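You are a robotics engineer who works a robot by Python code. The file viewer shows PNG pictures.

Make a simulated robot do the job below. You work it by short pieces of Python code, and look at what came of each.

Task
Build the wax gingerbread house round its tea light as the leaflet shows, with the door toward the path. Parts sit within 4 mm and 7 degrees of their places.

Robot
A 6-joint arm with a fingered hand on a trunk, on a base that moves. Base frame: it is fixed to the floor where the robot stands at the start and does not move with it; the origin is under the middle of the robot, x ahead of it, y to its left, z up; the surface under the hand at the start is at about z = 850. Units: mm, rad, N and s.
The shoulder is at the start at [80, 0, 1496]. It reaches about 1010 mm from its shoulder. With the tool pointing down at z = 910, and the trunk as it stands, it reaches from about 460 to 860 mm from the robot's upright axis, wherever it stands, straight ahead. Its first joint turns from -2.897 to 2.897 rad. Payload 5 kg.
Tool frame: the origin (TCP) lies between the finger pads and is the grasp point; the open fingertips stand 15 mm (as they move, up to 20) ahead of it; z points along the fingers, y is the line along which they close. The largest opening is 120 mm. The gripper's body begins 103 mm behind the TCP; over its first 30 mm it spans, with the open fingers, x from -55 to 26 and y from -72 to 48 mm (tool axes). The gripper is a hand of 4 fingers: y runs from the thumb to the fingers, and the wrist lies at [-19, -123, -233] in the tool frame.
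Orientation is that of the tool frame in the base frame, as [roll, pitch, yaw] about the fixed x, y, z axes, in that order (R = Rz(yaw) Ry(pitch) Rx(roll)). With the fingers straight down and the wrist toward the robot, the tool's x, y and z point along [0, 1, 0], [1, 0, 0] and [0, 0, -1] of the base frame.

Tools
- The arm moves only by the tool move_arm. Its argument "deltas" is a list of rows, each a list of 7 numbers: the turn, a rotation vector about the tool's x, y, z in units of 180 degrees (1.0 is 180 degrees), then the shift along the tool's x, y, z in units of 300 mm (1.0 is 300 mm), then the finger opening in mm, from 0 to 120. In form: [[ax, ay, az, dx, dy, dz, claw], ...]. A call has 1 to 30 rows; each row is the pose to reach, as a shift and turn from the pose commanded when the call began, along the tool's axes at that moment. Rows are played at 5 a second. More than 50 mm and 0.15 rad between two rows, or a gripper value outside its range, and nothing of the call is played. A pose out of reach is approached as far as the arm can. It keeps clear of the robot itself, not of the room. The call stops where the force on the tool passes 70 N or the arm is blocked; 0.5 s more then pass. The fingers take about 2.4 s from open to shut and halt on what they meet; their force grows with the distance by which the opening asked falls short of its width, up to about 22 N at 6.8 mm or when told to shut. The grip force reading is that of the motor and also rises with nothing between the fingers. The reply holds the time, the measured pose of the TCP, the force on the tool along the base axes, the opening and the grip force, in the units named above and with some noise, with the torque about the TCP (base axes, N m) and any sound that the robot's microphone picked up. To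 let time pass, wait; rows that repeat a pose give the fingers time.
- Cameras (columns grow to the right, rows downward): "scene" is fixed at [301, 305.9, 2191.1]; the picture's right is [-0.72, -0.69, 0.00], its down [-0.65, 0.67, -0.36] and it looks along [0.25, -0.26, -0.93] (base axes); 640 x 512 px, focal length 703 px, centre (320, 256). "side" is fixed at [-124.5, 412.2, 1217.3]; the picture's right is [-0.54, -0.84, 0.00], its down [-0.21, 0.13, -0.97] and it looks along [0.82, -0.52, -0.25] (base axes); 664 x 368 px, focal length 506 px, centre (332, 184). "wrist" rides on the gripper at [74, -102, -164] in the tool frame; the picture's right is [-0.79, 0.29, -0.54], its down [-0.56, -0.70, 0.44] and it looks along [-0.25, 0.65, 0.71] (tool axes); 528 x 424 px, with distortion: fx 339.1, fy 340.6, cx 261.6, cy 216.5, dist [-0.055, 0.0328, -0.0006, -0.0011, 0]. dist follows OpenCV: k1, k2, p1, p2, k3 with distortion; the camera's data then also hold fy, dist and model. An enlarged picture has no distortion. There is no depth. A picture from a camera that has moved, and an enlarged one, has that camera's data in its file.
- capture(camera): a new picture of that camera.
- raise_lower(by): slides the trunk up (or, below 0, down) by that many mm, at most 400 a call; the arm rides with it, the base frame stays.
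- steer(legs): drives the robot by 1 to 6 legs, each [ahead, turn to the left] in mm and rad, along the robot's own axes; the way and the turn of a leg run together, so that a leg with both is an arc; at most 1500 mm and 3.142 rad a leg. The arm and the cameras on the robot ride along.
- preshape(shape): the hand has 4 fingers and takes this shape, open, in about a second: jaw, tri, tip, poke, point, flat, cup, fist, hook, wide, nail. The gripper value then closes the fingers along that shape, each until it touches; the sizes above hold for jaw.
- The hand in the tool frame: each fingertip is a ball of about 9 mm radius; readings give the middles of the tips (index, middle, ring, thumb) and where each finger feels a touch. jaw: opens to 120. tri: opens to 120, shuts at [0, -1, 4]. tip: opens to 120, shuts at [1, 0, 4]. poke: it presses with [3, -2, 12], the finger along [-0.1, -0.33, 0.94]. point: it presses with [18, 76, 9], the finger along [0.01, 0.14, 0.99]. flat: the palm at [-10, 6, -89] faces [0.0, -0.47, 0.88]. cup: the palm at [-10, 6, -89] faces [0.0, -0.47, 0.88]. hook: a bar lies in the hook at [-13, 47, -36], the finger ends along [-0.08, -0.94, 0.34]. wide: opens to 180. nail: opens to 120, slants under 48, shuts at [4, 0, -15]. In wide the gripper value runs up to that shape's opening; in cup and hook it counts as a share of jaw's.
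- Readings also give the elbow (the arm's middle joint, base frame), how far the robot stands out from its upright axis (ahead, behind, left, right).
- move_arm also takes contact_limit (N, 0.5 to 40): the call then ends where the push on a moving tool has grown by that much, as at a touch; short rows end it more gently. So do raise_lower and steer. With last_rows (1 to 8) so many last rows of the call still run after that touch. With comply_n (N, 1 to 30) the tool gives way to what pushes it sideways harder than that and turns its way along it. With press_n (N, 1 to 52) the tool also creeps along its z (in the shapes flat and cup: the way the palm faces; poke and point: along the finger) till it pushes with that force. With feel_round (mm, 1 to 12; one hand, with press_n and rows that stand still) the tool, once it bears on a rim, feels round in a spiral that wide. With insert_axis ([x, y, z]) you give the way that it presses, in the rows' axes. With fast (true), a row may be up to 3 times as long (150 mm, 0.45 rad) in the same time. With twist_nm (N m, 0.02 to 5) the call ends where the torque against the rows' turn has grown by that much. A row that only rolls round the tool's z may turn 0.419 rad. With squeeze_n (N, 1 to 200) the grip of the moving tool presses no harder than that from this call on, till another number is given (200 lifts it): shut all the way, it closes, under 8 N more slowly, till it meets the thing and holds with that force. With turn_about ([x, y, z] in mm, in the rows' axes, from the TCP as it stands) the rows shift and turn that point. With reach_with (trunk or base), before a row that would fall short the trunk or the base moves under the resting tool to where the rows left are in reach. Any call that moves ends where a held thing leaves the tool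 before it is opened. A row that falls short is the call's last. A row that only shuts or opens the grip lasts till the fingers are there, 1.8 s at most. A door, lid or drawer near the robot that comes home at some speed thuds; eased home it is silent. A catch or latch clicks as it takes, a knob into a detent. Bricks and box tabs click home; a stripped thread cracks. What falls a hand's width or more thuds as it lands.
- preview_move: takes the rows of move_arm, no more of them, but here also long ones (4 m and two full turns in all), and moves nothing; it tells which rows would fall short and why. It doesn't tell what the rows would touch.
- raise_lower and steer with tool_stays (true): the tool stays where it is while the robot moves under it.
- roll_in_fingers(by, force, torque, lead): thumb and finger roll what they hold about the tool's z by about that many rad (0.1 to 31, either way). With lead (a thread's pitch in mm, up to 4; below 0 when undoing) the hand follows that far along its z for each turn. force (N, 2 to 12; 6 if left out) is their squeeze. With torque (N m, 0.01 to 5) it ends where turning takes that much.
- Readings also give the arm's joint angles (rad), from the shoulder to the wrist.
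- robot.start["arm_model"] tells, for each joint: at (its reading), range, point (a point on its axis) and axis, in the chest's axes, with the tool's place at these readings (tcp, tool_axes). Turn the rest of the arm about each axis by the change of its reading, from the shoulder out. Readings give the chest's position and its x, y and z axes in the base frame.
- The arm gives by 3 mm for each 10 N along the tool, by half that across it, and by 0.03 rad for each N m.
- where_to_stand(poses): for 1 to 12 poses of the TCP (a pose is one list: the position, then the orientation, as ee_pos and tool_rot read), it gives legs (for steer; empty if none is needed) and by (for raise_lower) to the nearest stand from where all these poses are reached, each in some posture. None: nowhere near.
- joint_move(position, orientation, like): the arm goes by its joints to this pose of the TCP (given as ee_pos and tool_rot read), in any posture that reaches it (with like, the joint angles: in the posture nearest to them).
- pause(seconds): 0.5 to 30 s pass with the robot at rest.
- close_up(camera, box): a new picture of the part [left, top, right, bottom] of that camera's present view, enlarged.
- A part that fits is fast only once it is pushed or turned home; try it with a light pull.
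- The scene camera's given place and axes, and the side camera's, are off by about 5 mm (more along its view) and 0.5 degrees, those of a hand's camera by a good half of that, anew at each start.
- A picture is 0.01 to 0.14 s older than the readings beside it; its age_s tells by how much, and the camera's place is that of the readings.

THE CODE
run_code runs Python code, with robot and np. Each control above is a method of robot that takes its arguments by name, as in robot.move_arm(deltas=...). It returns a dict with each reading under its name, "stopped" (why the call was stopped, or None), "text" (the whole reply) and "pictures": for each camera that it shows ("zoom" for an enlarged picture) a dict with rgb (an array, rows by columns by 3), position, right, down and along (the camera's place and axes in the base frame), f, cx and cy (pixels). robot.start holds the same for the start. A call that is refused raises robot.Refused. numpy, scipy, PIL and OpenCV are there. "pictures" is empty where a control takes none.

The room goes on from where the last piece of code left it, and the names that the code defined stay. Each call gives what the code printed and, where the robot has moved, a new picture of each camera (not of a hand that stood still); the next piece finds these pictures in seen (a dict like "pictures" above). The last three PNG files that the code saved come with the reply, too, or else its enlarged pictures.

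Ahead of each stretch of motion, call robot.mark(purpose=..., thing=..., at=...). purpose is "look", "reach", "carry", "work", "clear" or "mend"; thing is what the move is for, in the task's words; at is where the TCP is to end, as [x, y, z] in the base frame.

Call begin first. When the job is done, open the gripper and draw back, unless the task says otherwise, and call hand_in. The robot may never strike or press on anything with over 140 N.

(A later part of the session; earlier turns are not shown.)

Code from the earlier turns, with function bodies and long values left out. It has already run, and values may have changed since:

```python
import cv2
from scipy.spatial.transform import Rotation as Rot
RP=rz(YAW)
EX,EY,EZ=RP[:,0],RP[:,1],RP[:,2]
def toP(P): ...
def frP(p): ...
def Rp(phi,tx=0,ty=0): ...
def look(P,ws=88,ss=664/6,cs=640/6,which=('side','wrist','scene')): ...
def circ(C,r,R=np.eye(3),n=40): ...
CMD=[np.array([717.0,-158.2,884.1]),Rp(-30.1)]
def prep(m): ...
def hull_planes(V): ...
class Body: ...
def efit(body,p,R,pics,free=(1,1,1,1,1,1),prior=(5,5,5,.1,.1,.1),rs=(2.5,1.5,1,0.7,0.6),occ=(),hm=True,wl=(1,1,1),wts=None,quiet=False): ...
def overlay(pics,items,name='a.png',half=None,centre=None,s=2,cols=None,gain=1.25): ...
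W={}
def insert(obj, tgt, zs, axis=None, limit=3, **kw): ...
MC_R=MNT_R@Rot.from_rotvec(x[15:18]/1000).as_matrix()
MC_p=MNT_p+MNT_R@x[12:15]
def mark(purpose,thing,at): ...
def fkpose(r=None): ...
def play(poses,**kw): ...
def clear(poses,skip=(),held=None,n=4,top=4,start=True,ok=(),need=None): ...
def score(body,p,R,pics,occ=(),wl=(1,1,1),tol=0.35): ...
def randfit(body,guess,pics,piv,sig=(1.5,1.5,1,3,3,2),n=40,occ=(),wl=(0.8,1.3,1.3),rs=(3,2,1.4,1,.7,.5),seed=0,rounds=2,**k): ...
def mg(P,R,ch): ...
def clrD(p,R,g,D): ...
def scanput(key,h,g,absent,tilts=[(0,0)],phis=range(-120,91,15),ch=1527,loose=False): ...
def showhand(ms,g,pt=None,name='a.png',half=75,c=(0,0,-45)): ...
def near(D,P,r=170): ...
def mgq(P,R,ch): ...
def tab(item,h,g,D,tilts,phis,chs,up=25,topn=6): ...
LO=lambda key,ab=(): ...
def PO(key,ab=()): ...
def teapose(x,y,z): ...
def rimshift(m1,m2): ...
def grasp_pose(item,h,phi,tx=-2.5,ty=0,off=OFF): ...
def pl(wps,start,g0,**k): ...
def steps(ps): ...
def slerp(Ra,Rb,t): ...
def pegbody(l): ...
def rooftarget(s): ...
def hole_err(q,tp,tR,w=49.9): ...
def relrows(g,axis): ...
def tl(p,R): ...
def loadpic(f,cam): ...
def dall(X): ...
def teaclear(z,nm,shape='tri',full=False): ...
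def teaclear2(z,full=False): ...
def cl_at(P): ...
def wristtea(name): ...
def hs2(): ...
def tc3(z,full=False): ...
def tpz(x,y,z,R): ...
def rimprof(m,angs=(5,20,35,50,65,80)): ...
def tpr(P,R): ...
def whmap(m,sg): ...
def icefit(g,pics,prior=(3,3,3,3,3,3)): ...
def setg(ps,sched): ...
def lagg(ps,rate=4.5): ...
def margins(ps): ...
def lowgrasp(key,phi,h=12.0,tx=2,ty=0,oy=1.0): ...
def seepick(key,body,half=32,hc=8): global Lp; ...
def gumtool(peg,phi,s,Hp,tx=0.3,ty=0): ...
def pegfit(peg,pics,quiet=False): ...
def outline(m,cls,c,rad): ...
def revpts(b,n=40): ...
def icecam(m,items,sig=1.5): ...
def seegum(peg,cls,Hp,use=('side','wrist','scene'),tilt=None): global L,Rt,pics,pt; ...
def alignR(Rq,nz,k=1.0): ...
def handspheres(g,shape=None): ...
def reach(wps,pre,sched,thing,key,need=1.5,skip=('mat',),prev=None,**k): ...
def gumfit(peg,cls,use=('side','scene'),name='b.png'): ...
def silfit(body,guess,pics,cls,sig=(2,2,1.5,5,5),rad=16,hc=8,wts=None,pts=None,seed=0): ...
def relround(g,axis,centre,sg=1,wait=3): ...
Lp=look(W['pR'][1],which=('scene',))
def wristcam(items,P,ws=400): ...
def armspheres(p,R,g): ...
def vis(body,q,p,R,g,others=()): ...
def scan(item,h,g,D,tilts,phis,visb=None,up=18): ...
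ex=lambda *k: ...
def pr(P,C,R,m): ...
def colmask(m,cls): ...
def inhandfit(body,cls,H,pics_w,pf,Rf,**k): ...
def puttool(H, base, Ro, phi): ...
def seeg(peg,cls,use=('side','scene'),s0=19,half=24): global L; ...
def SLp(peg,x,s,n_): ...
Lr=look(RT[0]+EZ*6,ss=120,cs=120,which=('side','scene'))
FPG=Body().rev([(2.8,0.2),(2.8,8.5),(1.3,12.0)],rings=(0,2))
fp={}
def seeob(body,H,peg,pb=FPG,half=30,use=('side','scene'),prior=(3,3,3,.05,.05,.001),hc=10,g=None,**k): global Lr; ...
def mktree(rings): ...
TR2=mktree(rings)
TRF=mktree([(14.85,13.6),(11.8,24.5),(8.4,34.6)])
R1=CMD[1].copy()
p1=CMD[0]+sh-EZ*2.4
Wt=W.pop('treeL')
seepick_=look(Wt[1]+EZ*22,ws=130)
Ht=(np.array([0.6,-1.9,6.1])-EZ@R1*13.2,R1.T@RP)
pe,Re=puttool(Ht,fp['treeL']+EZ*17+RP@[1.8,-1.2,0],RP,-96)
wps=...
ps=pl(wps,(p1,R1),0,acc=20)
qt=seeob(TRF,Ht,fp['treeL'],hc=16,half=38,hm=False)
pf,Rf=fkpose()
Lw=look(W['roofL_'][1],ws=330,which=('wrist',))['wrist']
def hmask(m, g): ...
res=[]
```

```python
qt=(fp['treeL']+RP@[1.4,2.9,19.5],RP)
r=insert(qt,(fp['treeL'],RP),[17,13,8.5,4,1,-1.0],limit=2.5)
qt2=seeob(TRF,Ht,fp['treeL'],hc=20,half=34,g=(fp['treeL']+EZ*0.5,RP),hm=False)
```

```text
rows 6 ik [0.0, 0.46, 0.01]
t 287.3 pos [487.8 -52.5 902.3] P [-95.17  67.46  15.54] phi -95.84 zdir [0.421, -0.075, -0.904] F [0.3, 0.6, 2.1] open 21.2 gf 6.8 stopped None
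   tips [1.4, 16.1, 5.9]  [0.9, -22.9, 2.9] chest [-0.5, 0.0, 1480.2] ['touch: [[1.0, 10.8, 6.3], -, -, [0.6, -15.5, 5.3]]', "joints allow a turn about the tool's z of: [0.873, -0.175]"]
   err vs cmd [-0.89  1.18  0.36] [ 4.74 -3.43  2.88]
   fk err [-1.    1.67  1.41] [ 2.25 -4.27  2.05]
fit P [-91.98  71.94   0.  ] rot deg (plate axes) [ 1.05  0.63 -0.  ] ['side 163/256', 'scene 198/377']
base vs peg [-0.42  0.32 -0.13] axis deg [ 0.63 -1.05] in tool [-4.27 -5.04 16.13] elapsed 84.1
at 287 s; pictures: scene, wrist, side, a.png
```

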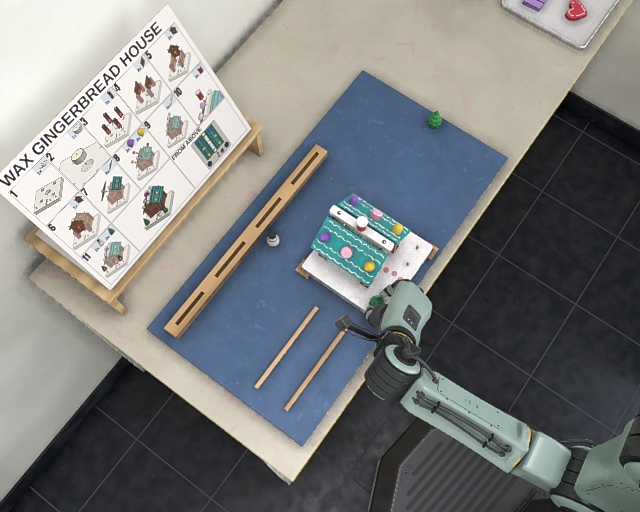

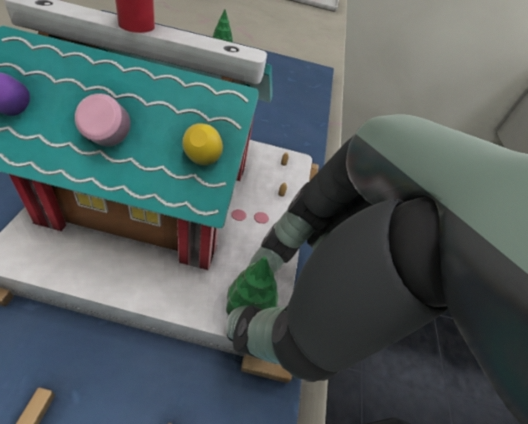

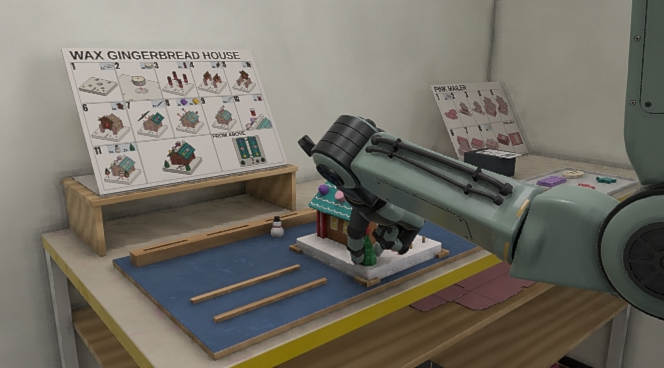

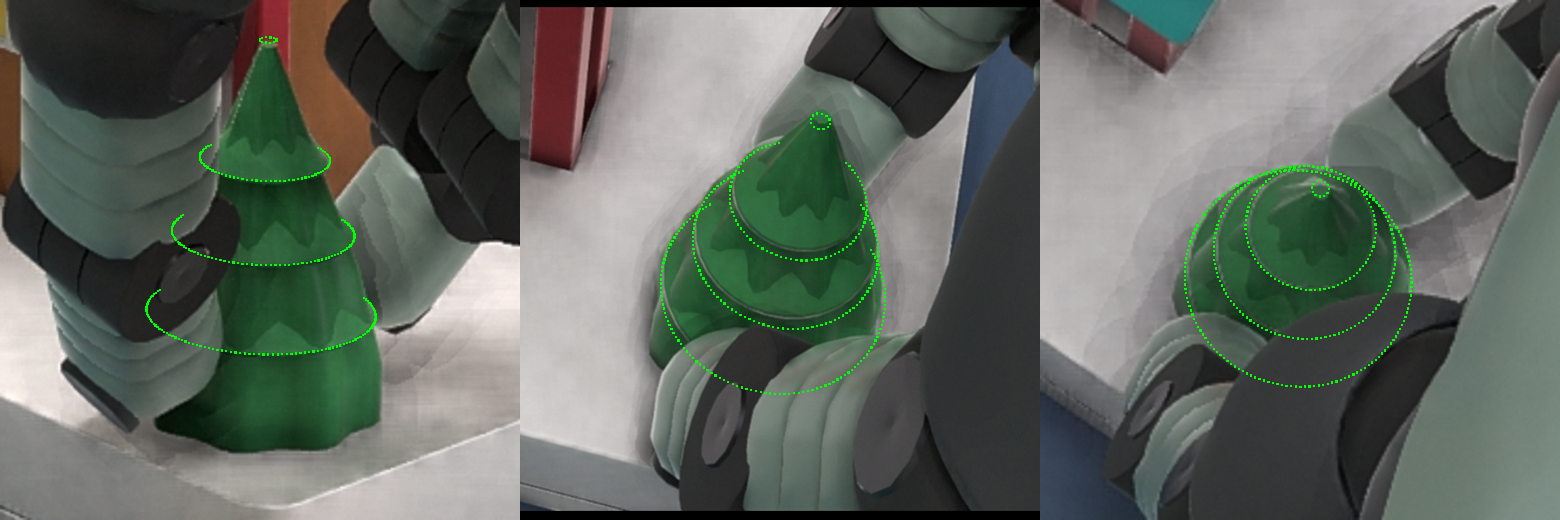

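```python
W['treeL_']=[W['treeR'][0],fp['treeL'],RP]
SN=W['snow'][0]; print(SN.revs[0][0])
for k in('snow','treeR'): W['peg_'+k]=[FPG,fp[k],RP]
print('pick'); scan(W['snow'],26.5,30,ex('snow'),[(-2.5,10),(-2.5,17),(-2.5,25)],range(-120,-59,10))
print('put'); scan([SN,fp['snow'],RP],26.5,30,ex('snow','peg_snow'),[(-2.5,10),(-2.5,17),(-2.5,25)],range(-120,-59,10),visb=SN)
D_=ex('treeR','peg_treeR','snow','plate'); D_['snow_']=[SN,fp['snow'],RP]
print('treeR pick'); scan(W['treeR'],13,42,ex('treeR'),[(-2.5,17),(-2.5,25),(-2.5,30)],range(-90,-29,10))
print('treeR put'); scan([TR2,fp['treeR'],RP],13,40,D_,[(-2.5,17),(-2.5,25),(-2.5,30)],range(-70,-9,10),visb=TR2)
```

```text
[[ 7.5  0. ]
 [11.   4. ]
 [12.6  8. ]
 [12.6 13.5]
 [ 8.3 20.5]]
pick
   (-2.5, 10)  | -120 m-1.00 c-0 | -110 m0.35 c4 | -100 m0.40 c7 | -90 m0.47 c12 | -80 m0.56 c8 | -70 m0.65 c4 | -60 m0.74 c1
   (-2.5, 17)  | -120 m0.34 c-0 | -110 m0.38 c4 | -100 m0.45 c9 | -90 m0.54 c14 | -80 m0.64 c9 | -70 m0.74 c5 | -60 m0.83 c1
   (-2.5, 25)  | -120 m0.37 c0 | -110 m0.44 c5 | -100 m0.53 c4 | -90 m0.64 c6 | -80 m0.75 c8 | -70 m0.86 c5 | -60 m0.96 c-1
put
   (-2.5, 10)  | -120 m0.06 c-5 v1.0/0.0 | -110 m0.17 c3 v0.8/0.0 | -100 m0.28 c10 v0.8/0.0 | -90 m0.40 c10 v0.8/0.0 | -80 m0.51 c8 v0.7/0.0 | -70 m0.47 c0 v0.6/0.4 | -60 m0.45 c-6 v0.5/0.5
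   (-2.5, 17)  | -120 m0.14 c1 v1.0/0.0 | -110 m0.26 c9 v0.8/0.0 | -100 m0.39 c12 v0.8/0.0 | -90 m0.51 c10 v0.8/0.3 | -80 m0.47 c10 v0.6/0.5 | -70 m0.45 c6 v0.6/0.8 | -60 m0.44 c-1 v0.4/1.0
   (-2.5, 25)  | -120 m0.25 c7 v0.9/0.2 | -110 m0.39 c12 v0.8/0.5 | -100 m0.52 c12 v0.8/0.8 | -90 m0.48 c10 v0.7/0.9 | -80 m0.45 c10 v0.6/0.9 | -70 m0.44 c8 v0.5/1.0 | -60 m0.45 c2 v0.4/1.0
treeR pick
   (-2.5, 17)  | -90 m0.86 c127 | -80 m0.89 c140 | -70 m0.88 c149 | -60 m0.83 c149 | -50 m0.73 c149 | -40 m0.56 c149 | -30 m-1.00 c158
   (-2.5, 25)  | -90 m0.94 c127 | -80 m0.94 c143 | -70 m0.89 c143 | -60 m0.80 c145 | -50 m0.64 c151 | -40 m0.22 c164 | -30 m-1.00 c176
   (-2.5, 30)  | -90 m0.97 c127 | -80 m0.95 c132 | -70 m0.88 c132 | -60 m0.76 c150 | -50 m0.55 c160 | -40 m-1.00 c171 | -30 m-1.00 c178
treeR put
   (-2.5, 17)  | -70 m0.53 c-9 v0.4/0.8 | -60 m0.53 c-4 v0.3/0.9 | -50 m0.55 c0 v0.5/1.0 | -40 m0.58 c6 v0.5/1.0 | -30 m0.62 c9 v0.6/1.0 | -20 m0.63 c4 v0.7/1.0 | -10 m0.54 c-2 v0.8/1.0
   (-2.5, 25)  | -70 m0.52 c-9 v0.3/1.0 | -60 m0.54 c-4 v0.3/1.0 | -50 m0.57 c0 v0.5/1.0 | -40 m0.62 c5 v0.6/1.0 | -30 m0.68 c11 v0.7/1.0 | -20 m0.60 c8 v0.8/1.0 | -10 m0.49 c3 v0.8/1.0
   (-2.5, 30)  | -70 m0.53 c-9 v0.2/1.0 | -60 m0.55 c-5 v0.5/1.0 | -50 m0.60 c0 v0.5/1.0 | -40 m0.66 c5 v0.6/1.0 | -30 m0.70 c11 v0.7/1.0 | -20 m0.58 c11 v0.8/1.0 | -10 m0.46 c6 v0.8/1.0
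at 287 s; pictures: none, as the robot has not moved
```

```python
p0,R0=CMD[0].copy(),CMD[1].copy(); p1=p0-R0[:,1]*1.8
pre=[(p1,R0,38)]*3+[(p1+EZ*2.0,R0,38)]
Rs=Rp(-88,-2.5,21); pgs=W['snow'][1]+EZ*25.8-Rs@[0.8,-0.5,4.0]+RP@[1.2,-1.2,0]
wps=[(p1+EZ*58-EX*14,R0,38,26),(frP([-60,150,84]),slerp(R0,Rs,0.3),38,50),(frP([140,135,70]),slerp(R0,Rs,0.9),30,55),(pgs+EZ*40+EX*2,Rs,30,18),(pgs,Rs,30)]
ps=reach(wps,pre,{0:38,8:30},'snowman','snow',need=None,acc=24); steps(ps)
for i in range(4,len(ps)): print(i,end=' '); clear(lagg(ps)[i-1:i+1],start=False,top=2,skip=('mat',))
```

```text
clear [('roofL_', 5.1), ('snow', 6.1), ('treeL_', 6.8), ('rack', 12.4), ('postBL', 12.4)]
16 rows, margins 0.23
   [-94.3  68.   15.1] d 2 r 0.000 g 38
   [-94.3  68.   15.1] d 0 r 0.000 g 38
   [-94.3  68.   15.1] d 0 r 0.000 g 38
   [-94.3  68.   17.1] d 2 r 0.000 g 38
   [-97.   68.   28.1] d 11 r 0.000 g 38
   [-103.9   69.5   59.5] d 32 r 0.001 g 38
   [-87.8 102.7  77.7] d 41 r 0.017 g 38
   [-58.8 135.9  81.6] d 44 r 0.021 g 38
   [-15.9 146.5  80.9] d 44 r 0.021 g 30
   [ 28.7 143.4  77.8] d 45 r 0.019 g 30
   [ 73.2 140.   74.7] d 45 r 0.019 g 30
   [117.2 133.4  70.3] d 45 r 0.019 g 30
   [148.3 106.2  58.4] d 43 r 0.016 g 30
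   [155.9  78.4  37.4] d 36 r 0.007 g 30
   [155.1  77.2  14.9] d 23 r 0.000 g 30
   [154.7  77.2   6.8] d 8 r 0.000 g 30
4 clear [('treeL_', 2.1), ('plate', 5.8)]
5 clear [('treeL_', 6.8), ('roofL_', 21.0)]
6 clear [('treeL_', 9.6), ('roofL_', 11.4)]
7 clear [('roofL_', 11.0), ('postFL', 14.1)]
8 clear [('roofL_', 31.2), ('gabF', 33.1)]
9 clear [('roofL_', 33.2), ('postBL', 37.4)]
10 clear [('roofL_', 28.6), ('gumLB', 33.6)]
11 clear [('roofL_', 24.7), ('postBL', 28.4)]
12 clear [('roofL_', 15.9), ('postBL', 18.7)]
13 clear [('roofL_', 10.2), ('snow', 10.4)]
14 clear [('roofL_', 5.5), ('snow', 6.4)]
15 clear [('roofL_', 5.1), ('snow', 6.1)]
at 287 s; pictures: none, as the robot has not moved
```

```python
Rs=Rp(-88,-2.5,17.5); pgs=W['snow'][1]+EZ*25.8-Rs@[0.8,-0.5,4.0]+RP@[1.2,-1.2,0]
wps=[(p1+EZ*60-EX*17,R0,38,26),(frP([-72,155,88]),slerp(R0,Rs,0.3),38,50),(frP([150,138,76]),slerp(R0,Rs,0.9),30,55),(pgs+EZ*46+EX*3,Rs,30,20),(pgs,Rs,30)]
ps=reach(wps,pre,{0:38,8:30},'snowman','snow',need=5,acc=24)
for i in range(5,len(ps)): print(i,toP(ps[i][0]).round(),end=' '); clear(lagg(ps)[i-1:i+1],start=False,top=2,skip=('mat',))
mark('reach','snowman',pgs)
r=play(ps,squeeze_n=200)
seepick('snow',SN,half=34,hc=24)
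Lc=look(fp['treeL']+EZ*22,which=('side','scene')); pp=[Lc['side'],Lc['scene']]
qtl=efit(TRF,fp['treeL'],RP,pp,rs=(2,1.5,1,.7,.5),prior=(3,3,3,.1,.1,.001),hm=False); print('tree vs peg',(qtl[0]-fp['treeL'])@RP,np.degrees(qtl[1][:,2]@RP)[:2])
overlay(pp,[(TRF,*qtl)],'b.png',half=32,centre=fp['treeL']+EZ*22)
```

```text
clear [('snow', 6.1), ('treeL_', 7.7), ('roofL_', 9.9), ('rack', 11.9), ('postBL', 17.2)]
16 rows, margins 0.19
5 [-107.   70.   63.] clear [('treeL_', 7.7), ('roofL_', 22.2)]
6 [-93. 108.  81.] clear [('treeL_', 10.5), ('roofL_', 16.7)]
7 [-64. 144.  86.] clear [('roofL_', 17.6), ('postFL', 19.9)]
8 [-18. 151.  85.] clear [('roofL_', 38.7), ('gabF', 39.3)]
9 [ 29. 147.  83.] clear [('roofL_', 39.4), ('postBL', 41.3)]
10 [ 76. 144.  80.] clear [('roofL_', 35.0), ('postBL', 37.4)]
11 [122. 138.  77.] clear [('roofL_', 31.7), ('postBL', 34.5)]
12 [154. 109.  65.] clear [('roofL_', 24.7), ('postBL', 26.3)]
13 [157.  78.  41.] clear [('snow', 10.3), ('roofL_', 15.7)]
14 [155.  77.  16.] clear [('snow', 6.5), ('roofL_', 10.5)]
15 [155.  77.   7.] clear [('snow', 6.1), ('roofL_', 9.9)]
rows 16 ik [0.0, 0.19, 0.17]
t 290.9 pos [733.1  -7.7 894.1] P [153.94  78.45   7.34] phi -89.13 zdir [0.306, -0.038, -0.951] F [0.4, -0.2, 0.4] open 27.6 gf 0.1 stopped None
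   tips [1.6, 24.4, 6.0]  [0.1, -25.2, 3.8] chest [-0.3, -0.6, 1480.2] ["joints allow a turn about the tool's z of: [1.047, -3.491]"]
   err vs cmd [-1.1   1.07  0.44] [-2.01 -4.98 -6.33]
   fk err [-1.31  1.46  2.28] [-3.31 -2.06 -5.76]
elapsed 87.7 TCP over mat fk 31.1 read 29.3 part in tool by fk [-4.73 -1.09 21.74] touch []
fit P [-92.53  71.92   0.14] rot deg (plate axes) [-0.04  0.96 -0.  ] ['side 203/257', 'scene 241/377']
tree vs peg [-0.96  0.3   0.  ] [0.96 0.04]
at 291 s; pictures: scene, wrist, side, a.png, b.png
```

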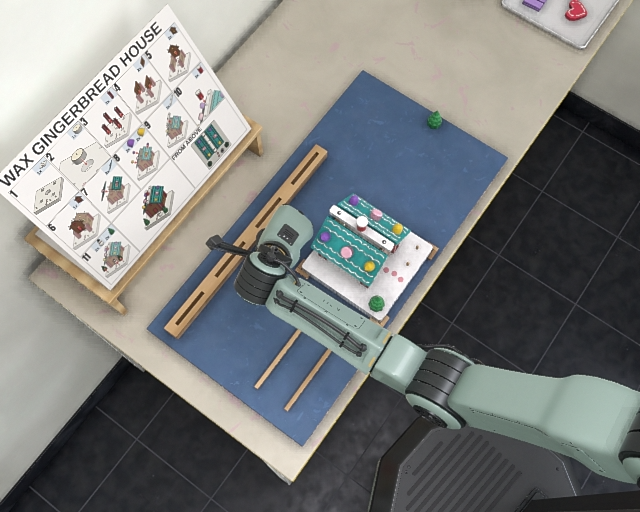

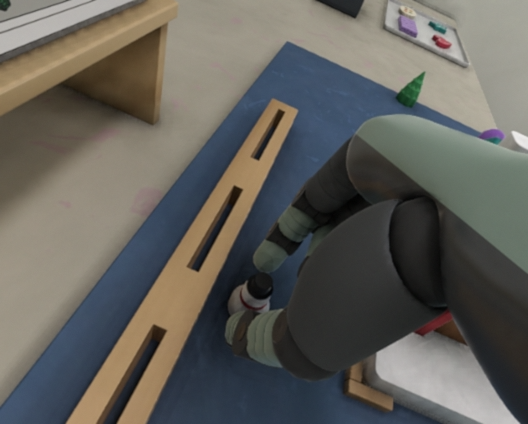

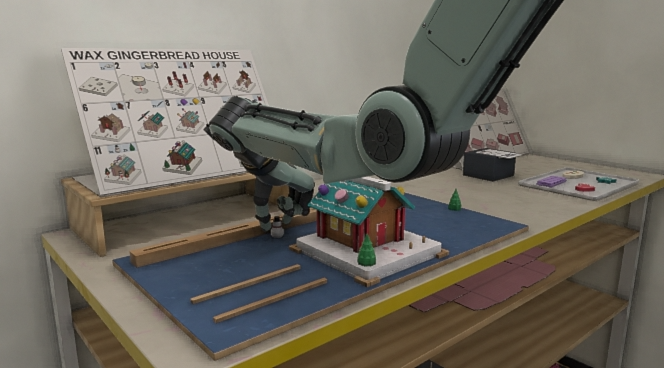

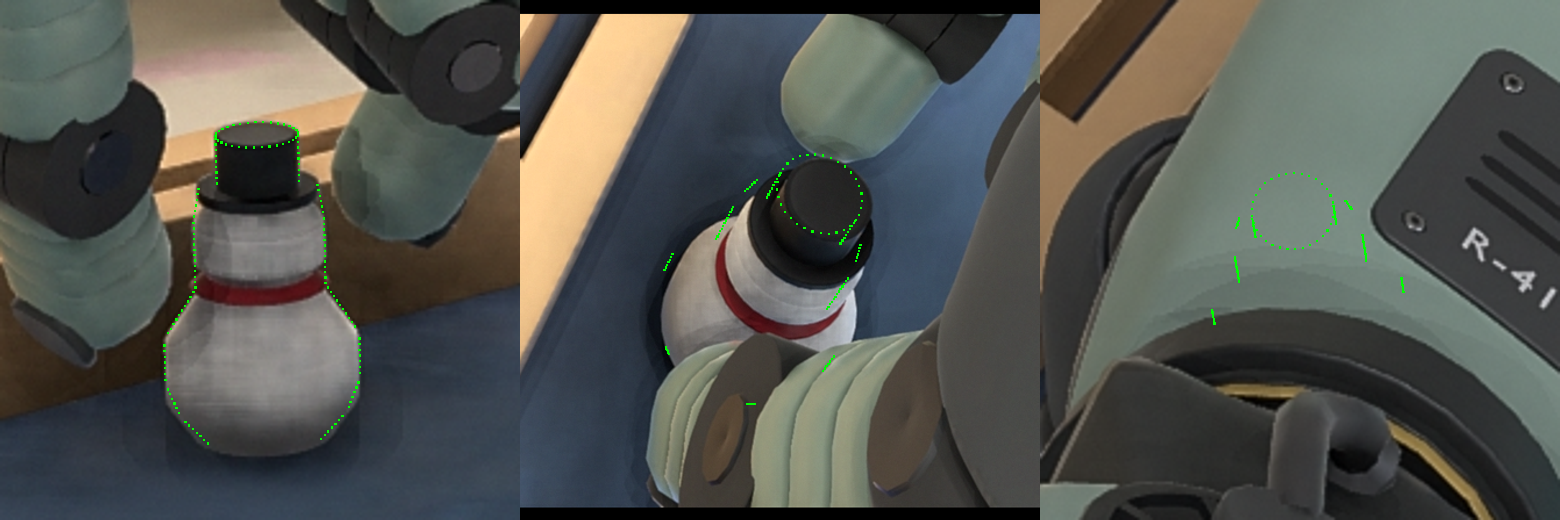

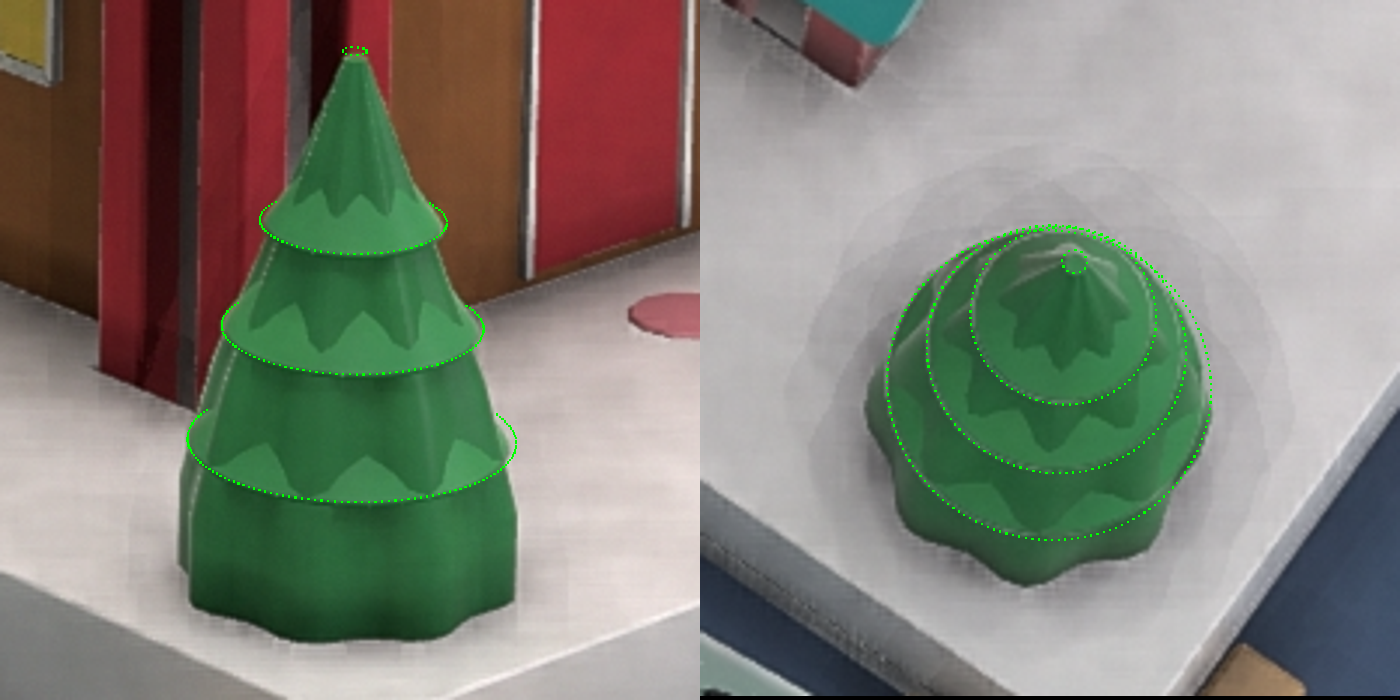

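```python
W['treeL_'][1]=qtl[0]
R1=CMD[1].copy(); p1=CMD[0]-R1[:,0]*[1,1,0]*1.1-EZ*1.3
Hs=(np.array([0.8,-0.5,4.5])-EZ@R1*27.3,R1.T@RP); Ws=W.pop('snow')
pe,Re=puttool(Hs,fp['snow']+EZ*17+RP@[1.2,0,0],RP,-82)
wps=[(p1+EZ*58+EY*4+EX*2,R1,0,26),(frP([120,140,88]),R1,0,45),(frP([-75,135,104]),slerp(R1,Re,0.6),0,60),(frP([-112,10,92]),Re,0,40),(pe+EZ*16+RP@[-3,2,0],Re,0,14),(pe,Re,0)]
ps=pl(wps,(p1,R1),0,acc=22); print(len(ps),margins(ps))
for i in range(1,len(ps)): print(i,toP(ps[i][0]).round(),end=' '); clear(ps[i-1:i+1],start=False,top=2,skip=('mat',),held=(SN,*Hs,17))
```

```text
13 [0.61, 0.53, 0.42, 0.33, 0.27, 0.24, 0.22, 0.26, 0.35, 0.35, 0.41, 0.47, 0.49]
1 [154.  82.  50.] clear [('held-rack', 10.0), ('roofL_', 10.1)]
2 [136. 113.  77.] clear [('roofL_', 17.2), ('held-rack', 25.1)]
3 [ 99. 137.  89.] clear [('gumLB', 30.5), ('gabB', 31.6)]
4 [ 52. 138.  94.] clear [('held-roofL_', 39.4), ('gabB', 40.1)]
5 [  5. 137.  97.] clear [('gabB', 40.7), ('postBL', 40.9)]
6 [-42. 132. 101.] clear [('gumLF', 39.2), ('gabF', 40.1)]
7 [-79. 105. 101.] clear [('held-roofL_', 24.5), ('postFL', 26.4)]
8 [-97.  62.  97.] clear [('held-roofL_', 10.5), ('roofL_', 11.2)]
9 [-107.   16.   90.] clear [('held-roofL_', 17.1), ('held-treeL_', 17.2)]
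10 [-103.  -18.   73.] clear [('roofR_', 20.4), ('roofL_', 23.5)]
11 [-98. -31.  56.] clear [('held-peg_snow', 13.0), ('roofR_', 14.8)]
12 [-96. -33.  48.] clear [('held-peg_snow', 6.6), ('roofR_', 13.2)]
at 291 s; pictures: none, as the robot has not moved
```

```python
wps=[(p1+EZ*58+EY*4+EX*2,R1,0,26),(frP([120,140,88]),R1,0,45),(frP([-88,138,104]),slerp(R1,Re,0.6),0,60),(frP([-118,10,94]),Re,0,40),(pe+EZ*16+RP@[-3,2,0],Re,0,14),(pe,Re,0)]
ps=pl(wps,(p1,R1),0,acc=22); print(len(ps),min(margins(ps))); clear(ps[1:],start=False,top=5,skip=('mat',),held=(SN,*Hs,17),need=5)
r=play([(p1,R1,0)]*3,squeeze_n=7)
t=r.get('touch') or [None]*4
assert t[0] and t[3] and 7<r['opening']<21 and r['grasp_force']>4
mark('carry','snowman',pe-EZ*17)
r=play(ps)
qs=seeob(SN,Hs,fp['snow'],hc=16,half=34,hm=False,use=('side','scene'))
```

```text
14 0.21
clear [('held-peg_snow', 6.6), ('roofR_', 13.2), ('held-treeL_', 16.0), ('roofL_', 16.3), ('held-plate', 17.1)]
rows 3 ik [0.0, 0.63, 0.01]
t 291.9 pos [733.   -8.3 895.3] P [153.76  77.87   8.54] phi -88.99 zdir [0.305, -0.039, -0.952] F [-1.2, 0.1, -0.2] open 11.9 gf 7.5 stopped None
   tips [2.4, 15.1, 5.5]  [0.1, -18.2, 4.2] chest [-0.4, -0.2, 1480.2] ['mean force: [0.02, -0.02, 0.39]', 'touch: [[0.7, 8.2, 4.4], -, -, [1.2, -8.4, 3.3]]', "joints allow a turn about the tool's z of: [1.047, -3.491]"]
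   err vs cmd [-0.17  0.65  2.94] [-4.05 -4.32 -3.94]
   fk err [0.01 0.4  3.26] [-2.77 -5.33 -6.61]
rows 14 ik [0.0, 0.21, 0.17]
t 295.1 pos [ 497.5 -152.   935.8] P [-99.1  -32.44  49.04] phi -81.98 zdir [0.311, 0.004, -0.951] F [-0.4, 0.1, 0.2] open 13.0 gf 6.8 stopped None
   tips [1.9, 14.5, 4.5]  [-0.1, -16.9, 2.8] chest [-0.6, -0.1, 1480.2] ['touch: [[0.6, 8.0, 4.9], -, -, [1.1, -9.0, 4.4]]', "joints allow a turn about the tool's z of: [0.873, -2.793]"]
   err vs cmd [-3.06  0.12  0.62] [ 2.2  -7.24  0.73]
   fk err [-2.68  0.69  2.05] [ 2.96 -5.72  0.31]
fit P [-97.67 -29.09  19.95] rot deg (plate axes) [1.52 2.13 6.76] ['side 73/151', 'scene 52/115']
base vs peg [-2.44  3.26 19.9 ] axis deg [ 2.21 -1.39] in tool [-7.87 -4.21 29.38] elapsed 91.9
at 295 s; pictures: scene, wrist, side, a.png
```

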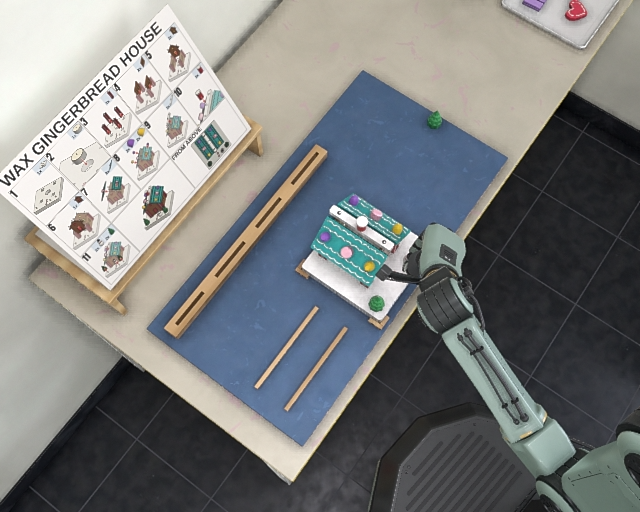

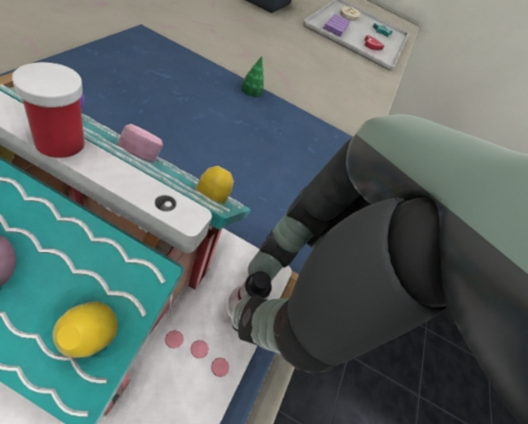

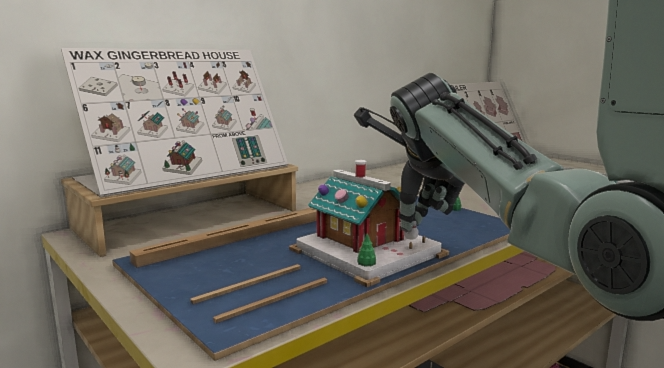

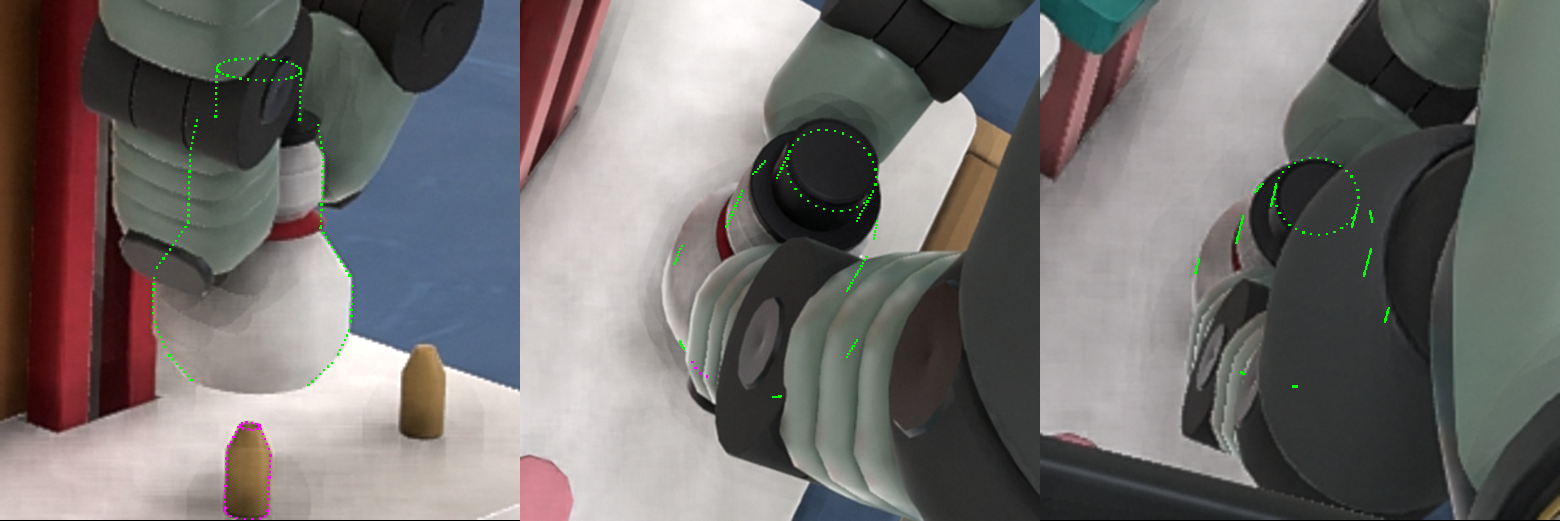

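```python
ms=[Lp['side']]
for m in ms: m['hm']=np.zeros(m['rgb'].shape[:2],bool)
SN2=Body()
for prof,C_,R_ in SN.revs: SN2.rev([tuple(a) for a in prof],C_,R_); print(prof.tolist())
occS=[hull_planes(np.vstack([circ(Ws[1]+EZ*z_,r_,RP,16)[:-1] for r_,z_ in((7,0),(7,33))]))]
out=[]
for h,r0 in((41.3,5.5),(34,7.85),(33,7.85),(22.3,8.5),(19.6,8.9)):
    res=[]
    for rr_ in np.arange(r0-0.4,r0+0.41,0.2):
        for dh in(-.5,0,.5):
            b=Body().ring([0,0,0],rr_,step=.5); q=efit(b,Ws[1]+EZ*(h+dh),RP,ms,free=(0,0,1,0,0,0),rs=(.5,.4),quiet=True,hm=False,occ=occS); res.append((score(b,*q,ms,occS).sum(),rr_,(q[0]-Ws[1])@EZ))
    s,rr_,d=max(res,key=lambda a:a[0]); print(round(s),round(rr_,1),round(d,1)); out.append((rr_,d))
for rr_,h in out: SN2.ring([0,0,h],rr_,step=.6)
Lw=look(W['roofL_'][1],ws=330,which=('wrist',))['wrist']; pf,Rf=fkpose(); Lw['C'],Lw['R']=pf+Rf@MC_p,Rf@MC_R
z=icecam(Lw,[W['roofL_']]); Lr['wrist']['C']=Lw['C'].copy()
overlay([Lp['side'],Lp['wrist']],[(SN2,*Ws[1:])],'b.png',half=28,centre=Ws[1]+EZ*22,gain=1.6)
overlay([Lr[c] for c in('side','wrist','scene')],[(SN2,*qs),(FPG,fp['snow'],RP)],half=28,centre=qs[0]+EZ*20,gain=1.5)
```

```text
[[7.5, 0.0], [11.0, 4.0], [12.6, 8.0], [12.6, 13.5], [8.3, 20.5]]
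[[8.4, 20.5], [8.4, 30.0], [7.6, 34.5]]
[[5.3, 34.5], [5.3, 41.3]]
58 5.1 41.5
52 7.8 33.1
52 7.8 33.1
61 8.9 21.1
62 8.5 20.9
ice cam shift [-0.76  1.98 -0.59] score 84
at 295 s; pictures: b.png, a.png
```

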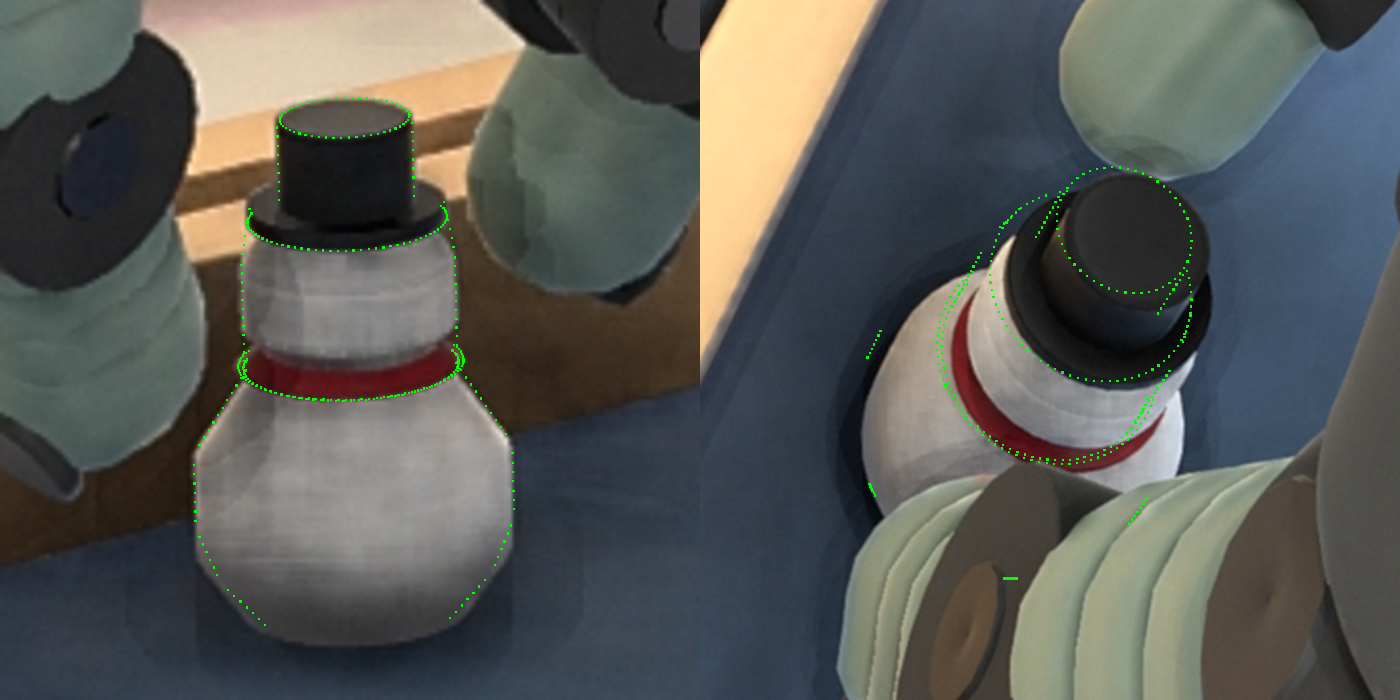

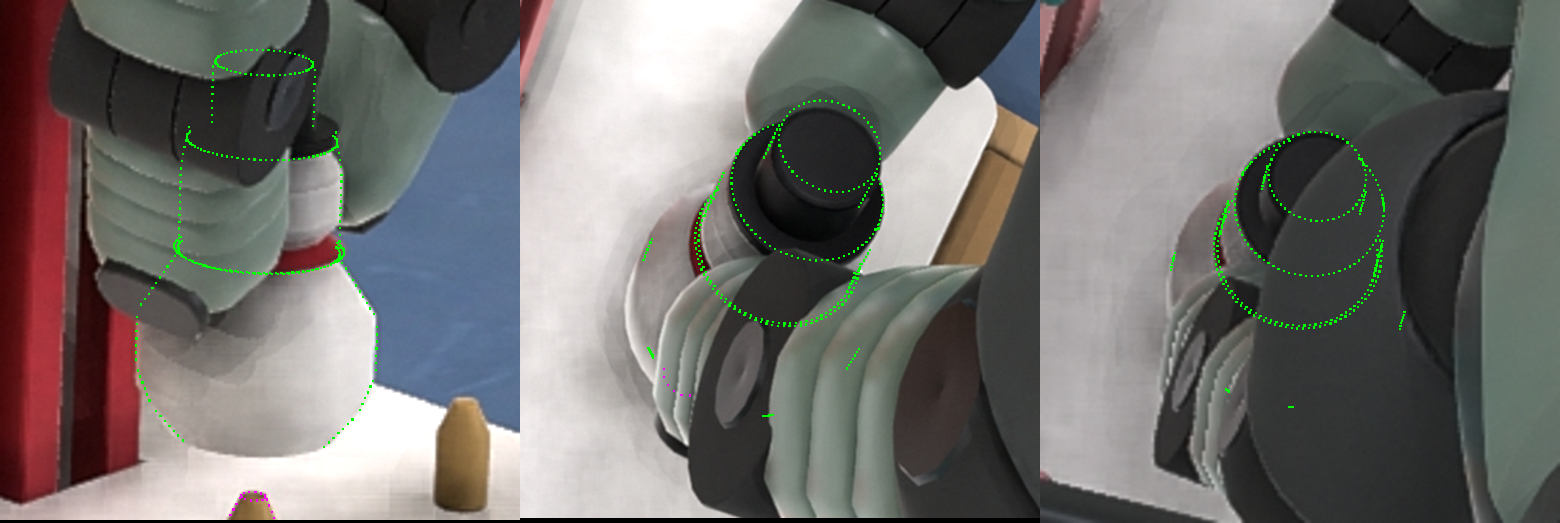

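```python
SN2=Body()
for prof,C_,R_ in SN.revs: SN2.rev([tuple(a) for a in prof],C_,R_)
for rr_,h in((5.2,41.4),(7.85,33.5),(8.6,21.0),(12.6,12.5)): SN2.ring([0,0,h],rr_,step=.6)
def hm_model(m,g=13,pad=0.0,pt=None):
    # pixels covered by the thumb, from its colour and dark joints are left to the robust loss
    lab=prep(m); a,b=lab[...,1],lab[...,2]; k=((a<-3.5)&(a>-19)&(b>-3.5)&(b<11)).astype(np.uint8)
    m['hm']=cv2.erode(cv2.morphologyEx(k,cv2.MORPH_OPEN,np.ones((7,7),np.uint8)),np.ones((5,5),np.uint8))>0
for m in Lr.values(): hm_model(m)
qw=randfit(SN2,qs,[Lr['wrist']],[0,0,27],sig=(1,1,1,3,3,0),n=30,rs=(1.4,1,.7,.5),prior=(2,2,2,.1,.1,.001),wl=(1,1,1)); print('wrist',(qw[0]-fp['snow'])@RP,np.degrees(qw[1][:,2]@RP)[:2])
qa=randfit(SN2,qs,[Lr['side'],Lr['scene']],[0,0,27],sig=(1,1,1,3,3,0),n=30,rs=(1.4,1,.7,.5),prior=(2,2,2,.1,.1,.001),wl=(1,1,1)); print('fixed',(qa[0]-fp['snow'])@RP,np.degrees(qa[1][:,2]@RP)[:2])
qb=randfit(SN2,qs,[Lr[c] for c in('side','wrist','scene')],[0,0,27],sig=(1,1,1,3,3,0),n=30,rs=(1.4,1,.7,.5),prior=(2,2,2,.1,.1,.001),wl=(1,1,1)); print('all',(qb[0]-fp['snow'])@RP,np.degrees(qb[1][:,2]@RP)[:2])
overlay([Lr[c] for c in('side','wrist','scene')],[(SN2,*qb),(FPG,fp['snow'],RP)],half=28,centre=qs[0]+EZ*20,gain=1.3)
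overlay([Lw],[W['roofL_'],W['ridge_'],W['chim_']],'b.png',s=2)
```

```text
score [149.] P [-97.24 -25.29  24.23]
  score [149.] P [-97.25 -25.25  24.16]
  score [149.] P [-97.28 -25.19  24.22]
  score [148.] P [-97.25 -25.22  24.22]
wrist [-2.01  7.07 24.17] [ 1.45 -1.35]
  score [116. 122.] P [-97.27 -29.56  19.97]
  score [116. 122.] P [-97.35 -29.4   20.01]
  score [115. 122.] P [-97.27 -29.5   20.01]
  score [114. 122.] P [-97.31 -29.45  20.03]
fixed [-2.03  2.79 19.92] [ 1.57 -0.57]
  score [116. 116. 115.] P [-97.06 -29.87  19.9 ]
  score [116. 116. 116.] P [-97.06 -29.85  19.9 ]
  score [116. 115. 115.] P [-97.06 -29.84  19.9 ]
  score [116. 109. 120.] P [-97.07 -29.74  19.9 ]
all [-1.82  2.48 19.84] [1.13 0.29]
at 295 s; pictures: a.png, b.png
```

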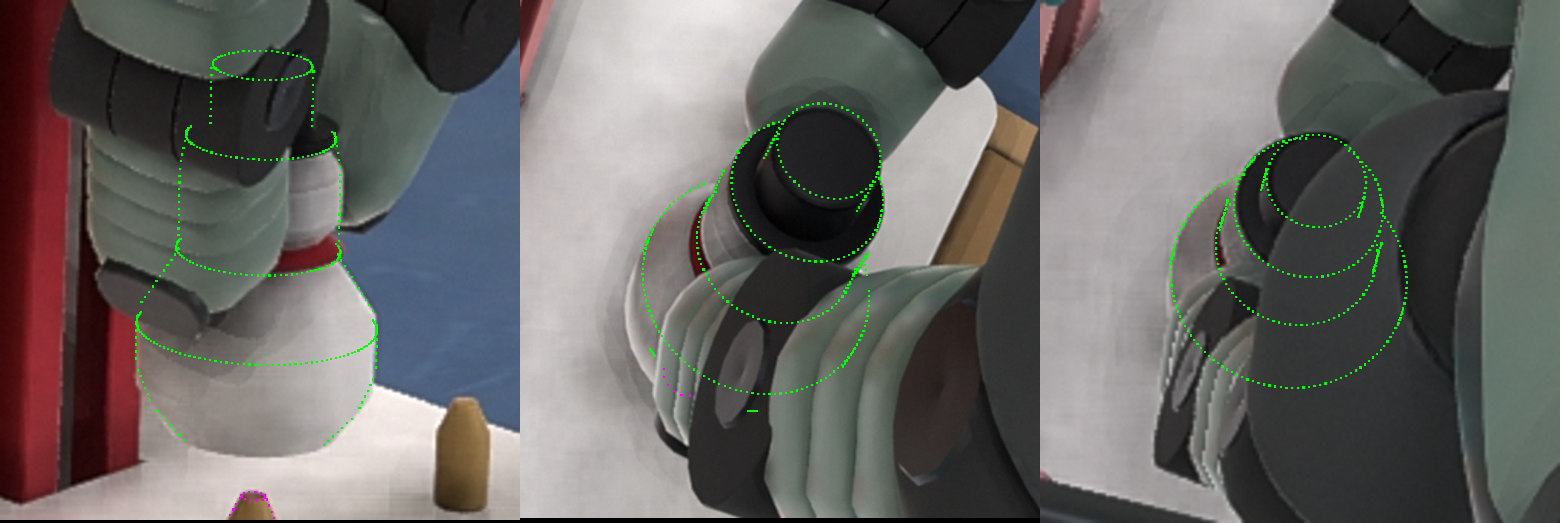

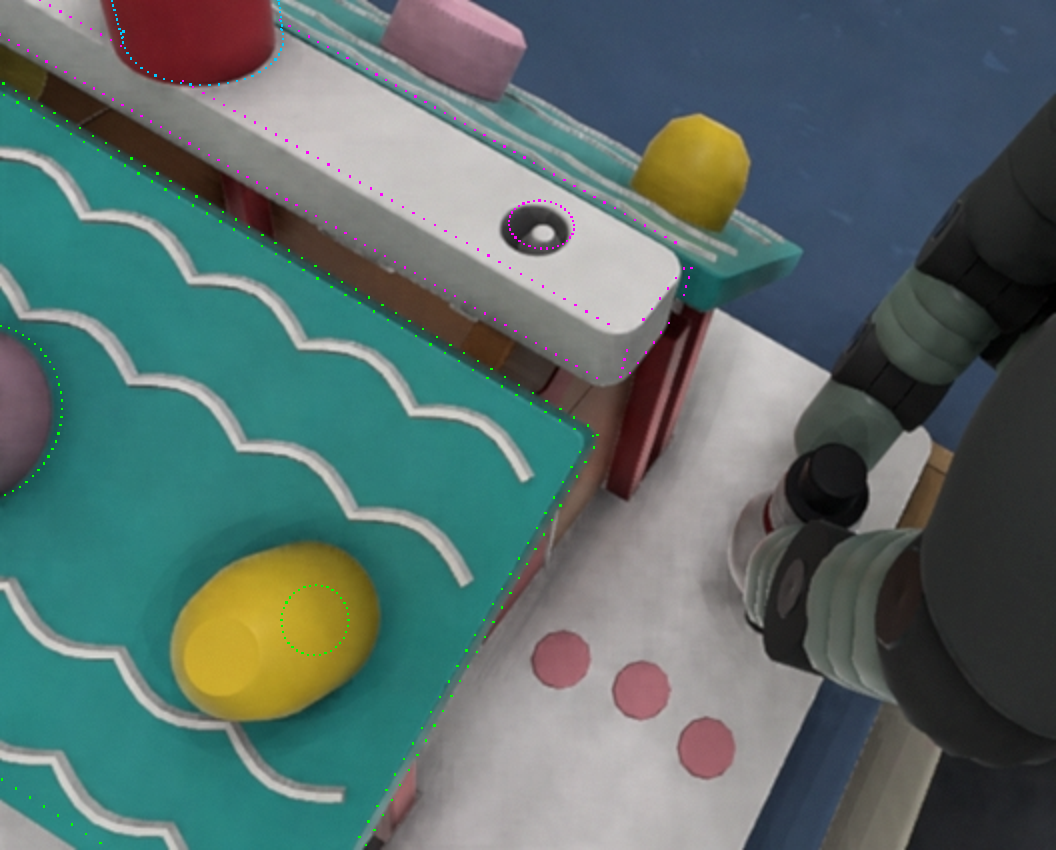

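```python
qs=(fp['snow']+RP@[-2.0,2.7,19.9],Rot.from_rotvec(RP@np.radians([0.8,1.5,0])).as_matrix()@RP)
r=insert(qs,(fp['snow'],RP),[17,13,8.5,4,1,-1.2],limit=2.5)
qs2=seeob(SN2,Hs,fp['snow'],hc=18,half=30,g=(fp['snow']+EZ*0.5,RP),hm=False)
```

```text
rows 6 ik [0.0, 0.5, 0.05]
t 297.1 pos [ 500.2 -153.5  916.2] P [-96.63 -34.29  29.44] phi -82.07 zdir [0.331, -0.012, -0.943] F [-0.8, -0.5, 0.8] open 12.9 gf 6.7 stopped stopped in row 6: the force on the tool changed by as much as was asked; the commanded pose now lies on the row's line, as far along as the tool got
   tips [1.9, 14.5, 4.5]  [-0.1, -16.9, 2.8] chest [-0.6, -0.1, 1480.2] ['touch: [[1.3, 8.0, 4.3], -, -, [0.5, -8.5, 4.2]]', "joints allow a turn about the tool's z of: [1.047, -0.349]", "stopped in row 6: the force on the tool changed by as much as was asked; the commanded pose now lies on the row's line, as far along as the tool got"]
   err vs cmd [0. 0. 0.] [0. 0. 0.]
   fk err [0.93 0.06 1.15] [ 0.69  0.25 -0.1 ]
   stopped 2.1 short of the last row
fit P [-94.96 -32.45  -0.34] rot deg (plate axes) [-0.58  2.08  0.  ] ['side 116/351', 'scene 146/356']
base vs peg [ 0.27 -0.09 -0.39] axis deg [2.08 0.58] in tool [-9.12 -3.53 29.4 ] elapsed 93.9
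at 297 s; pictures: scene, wrist, side, a.png
```

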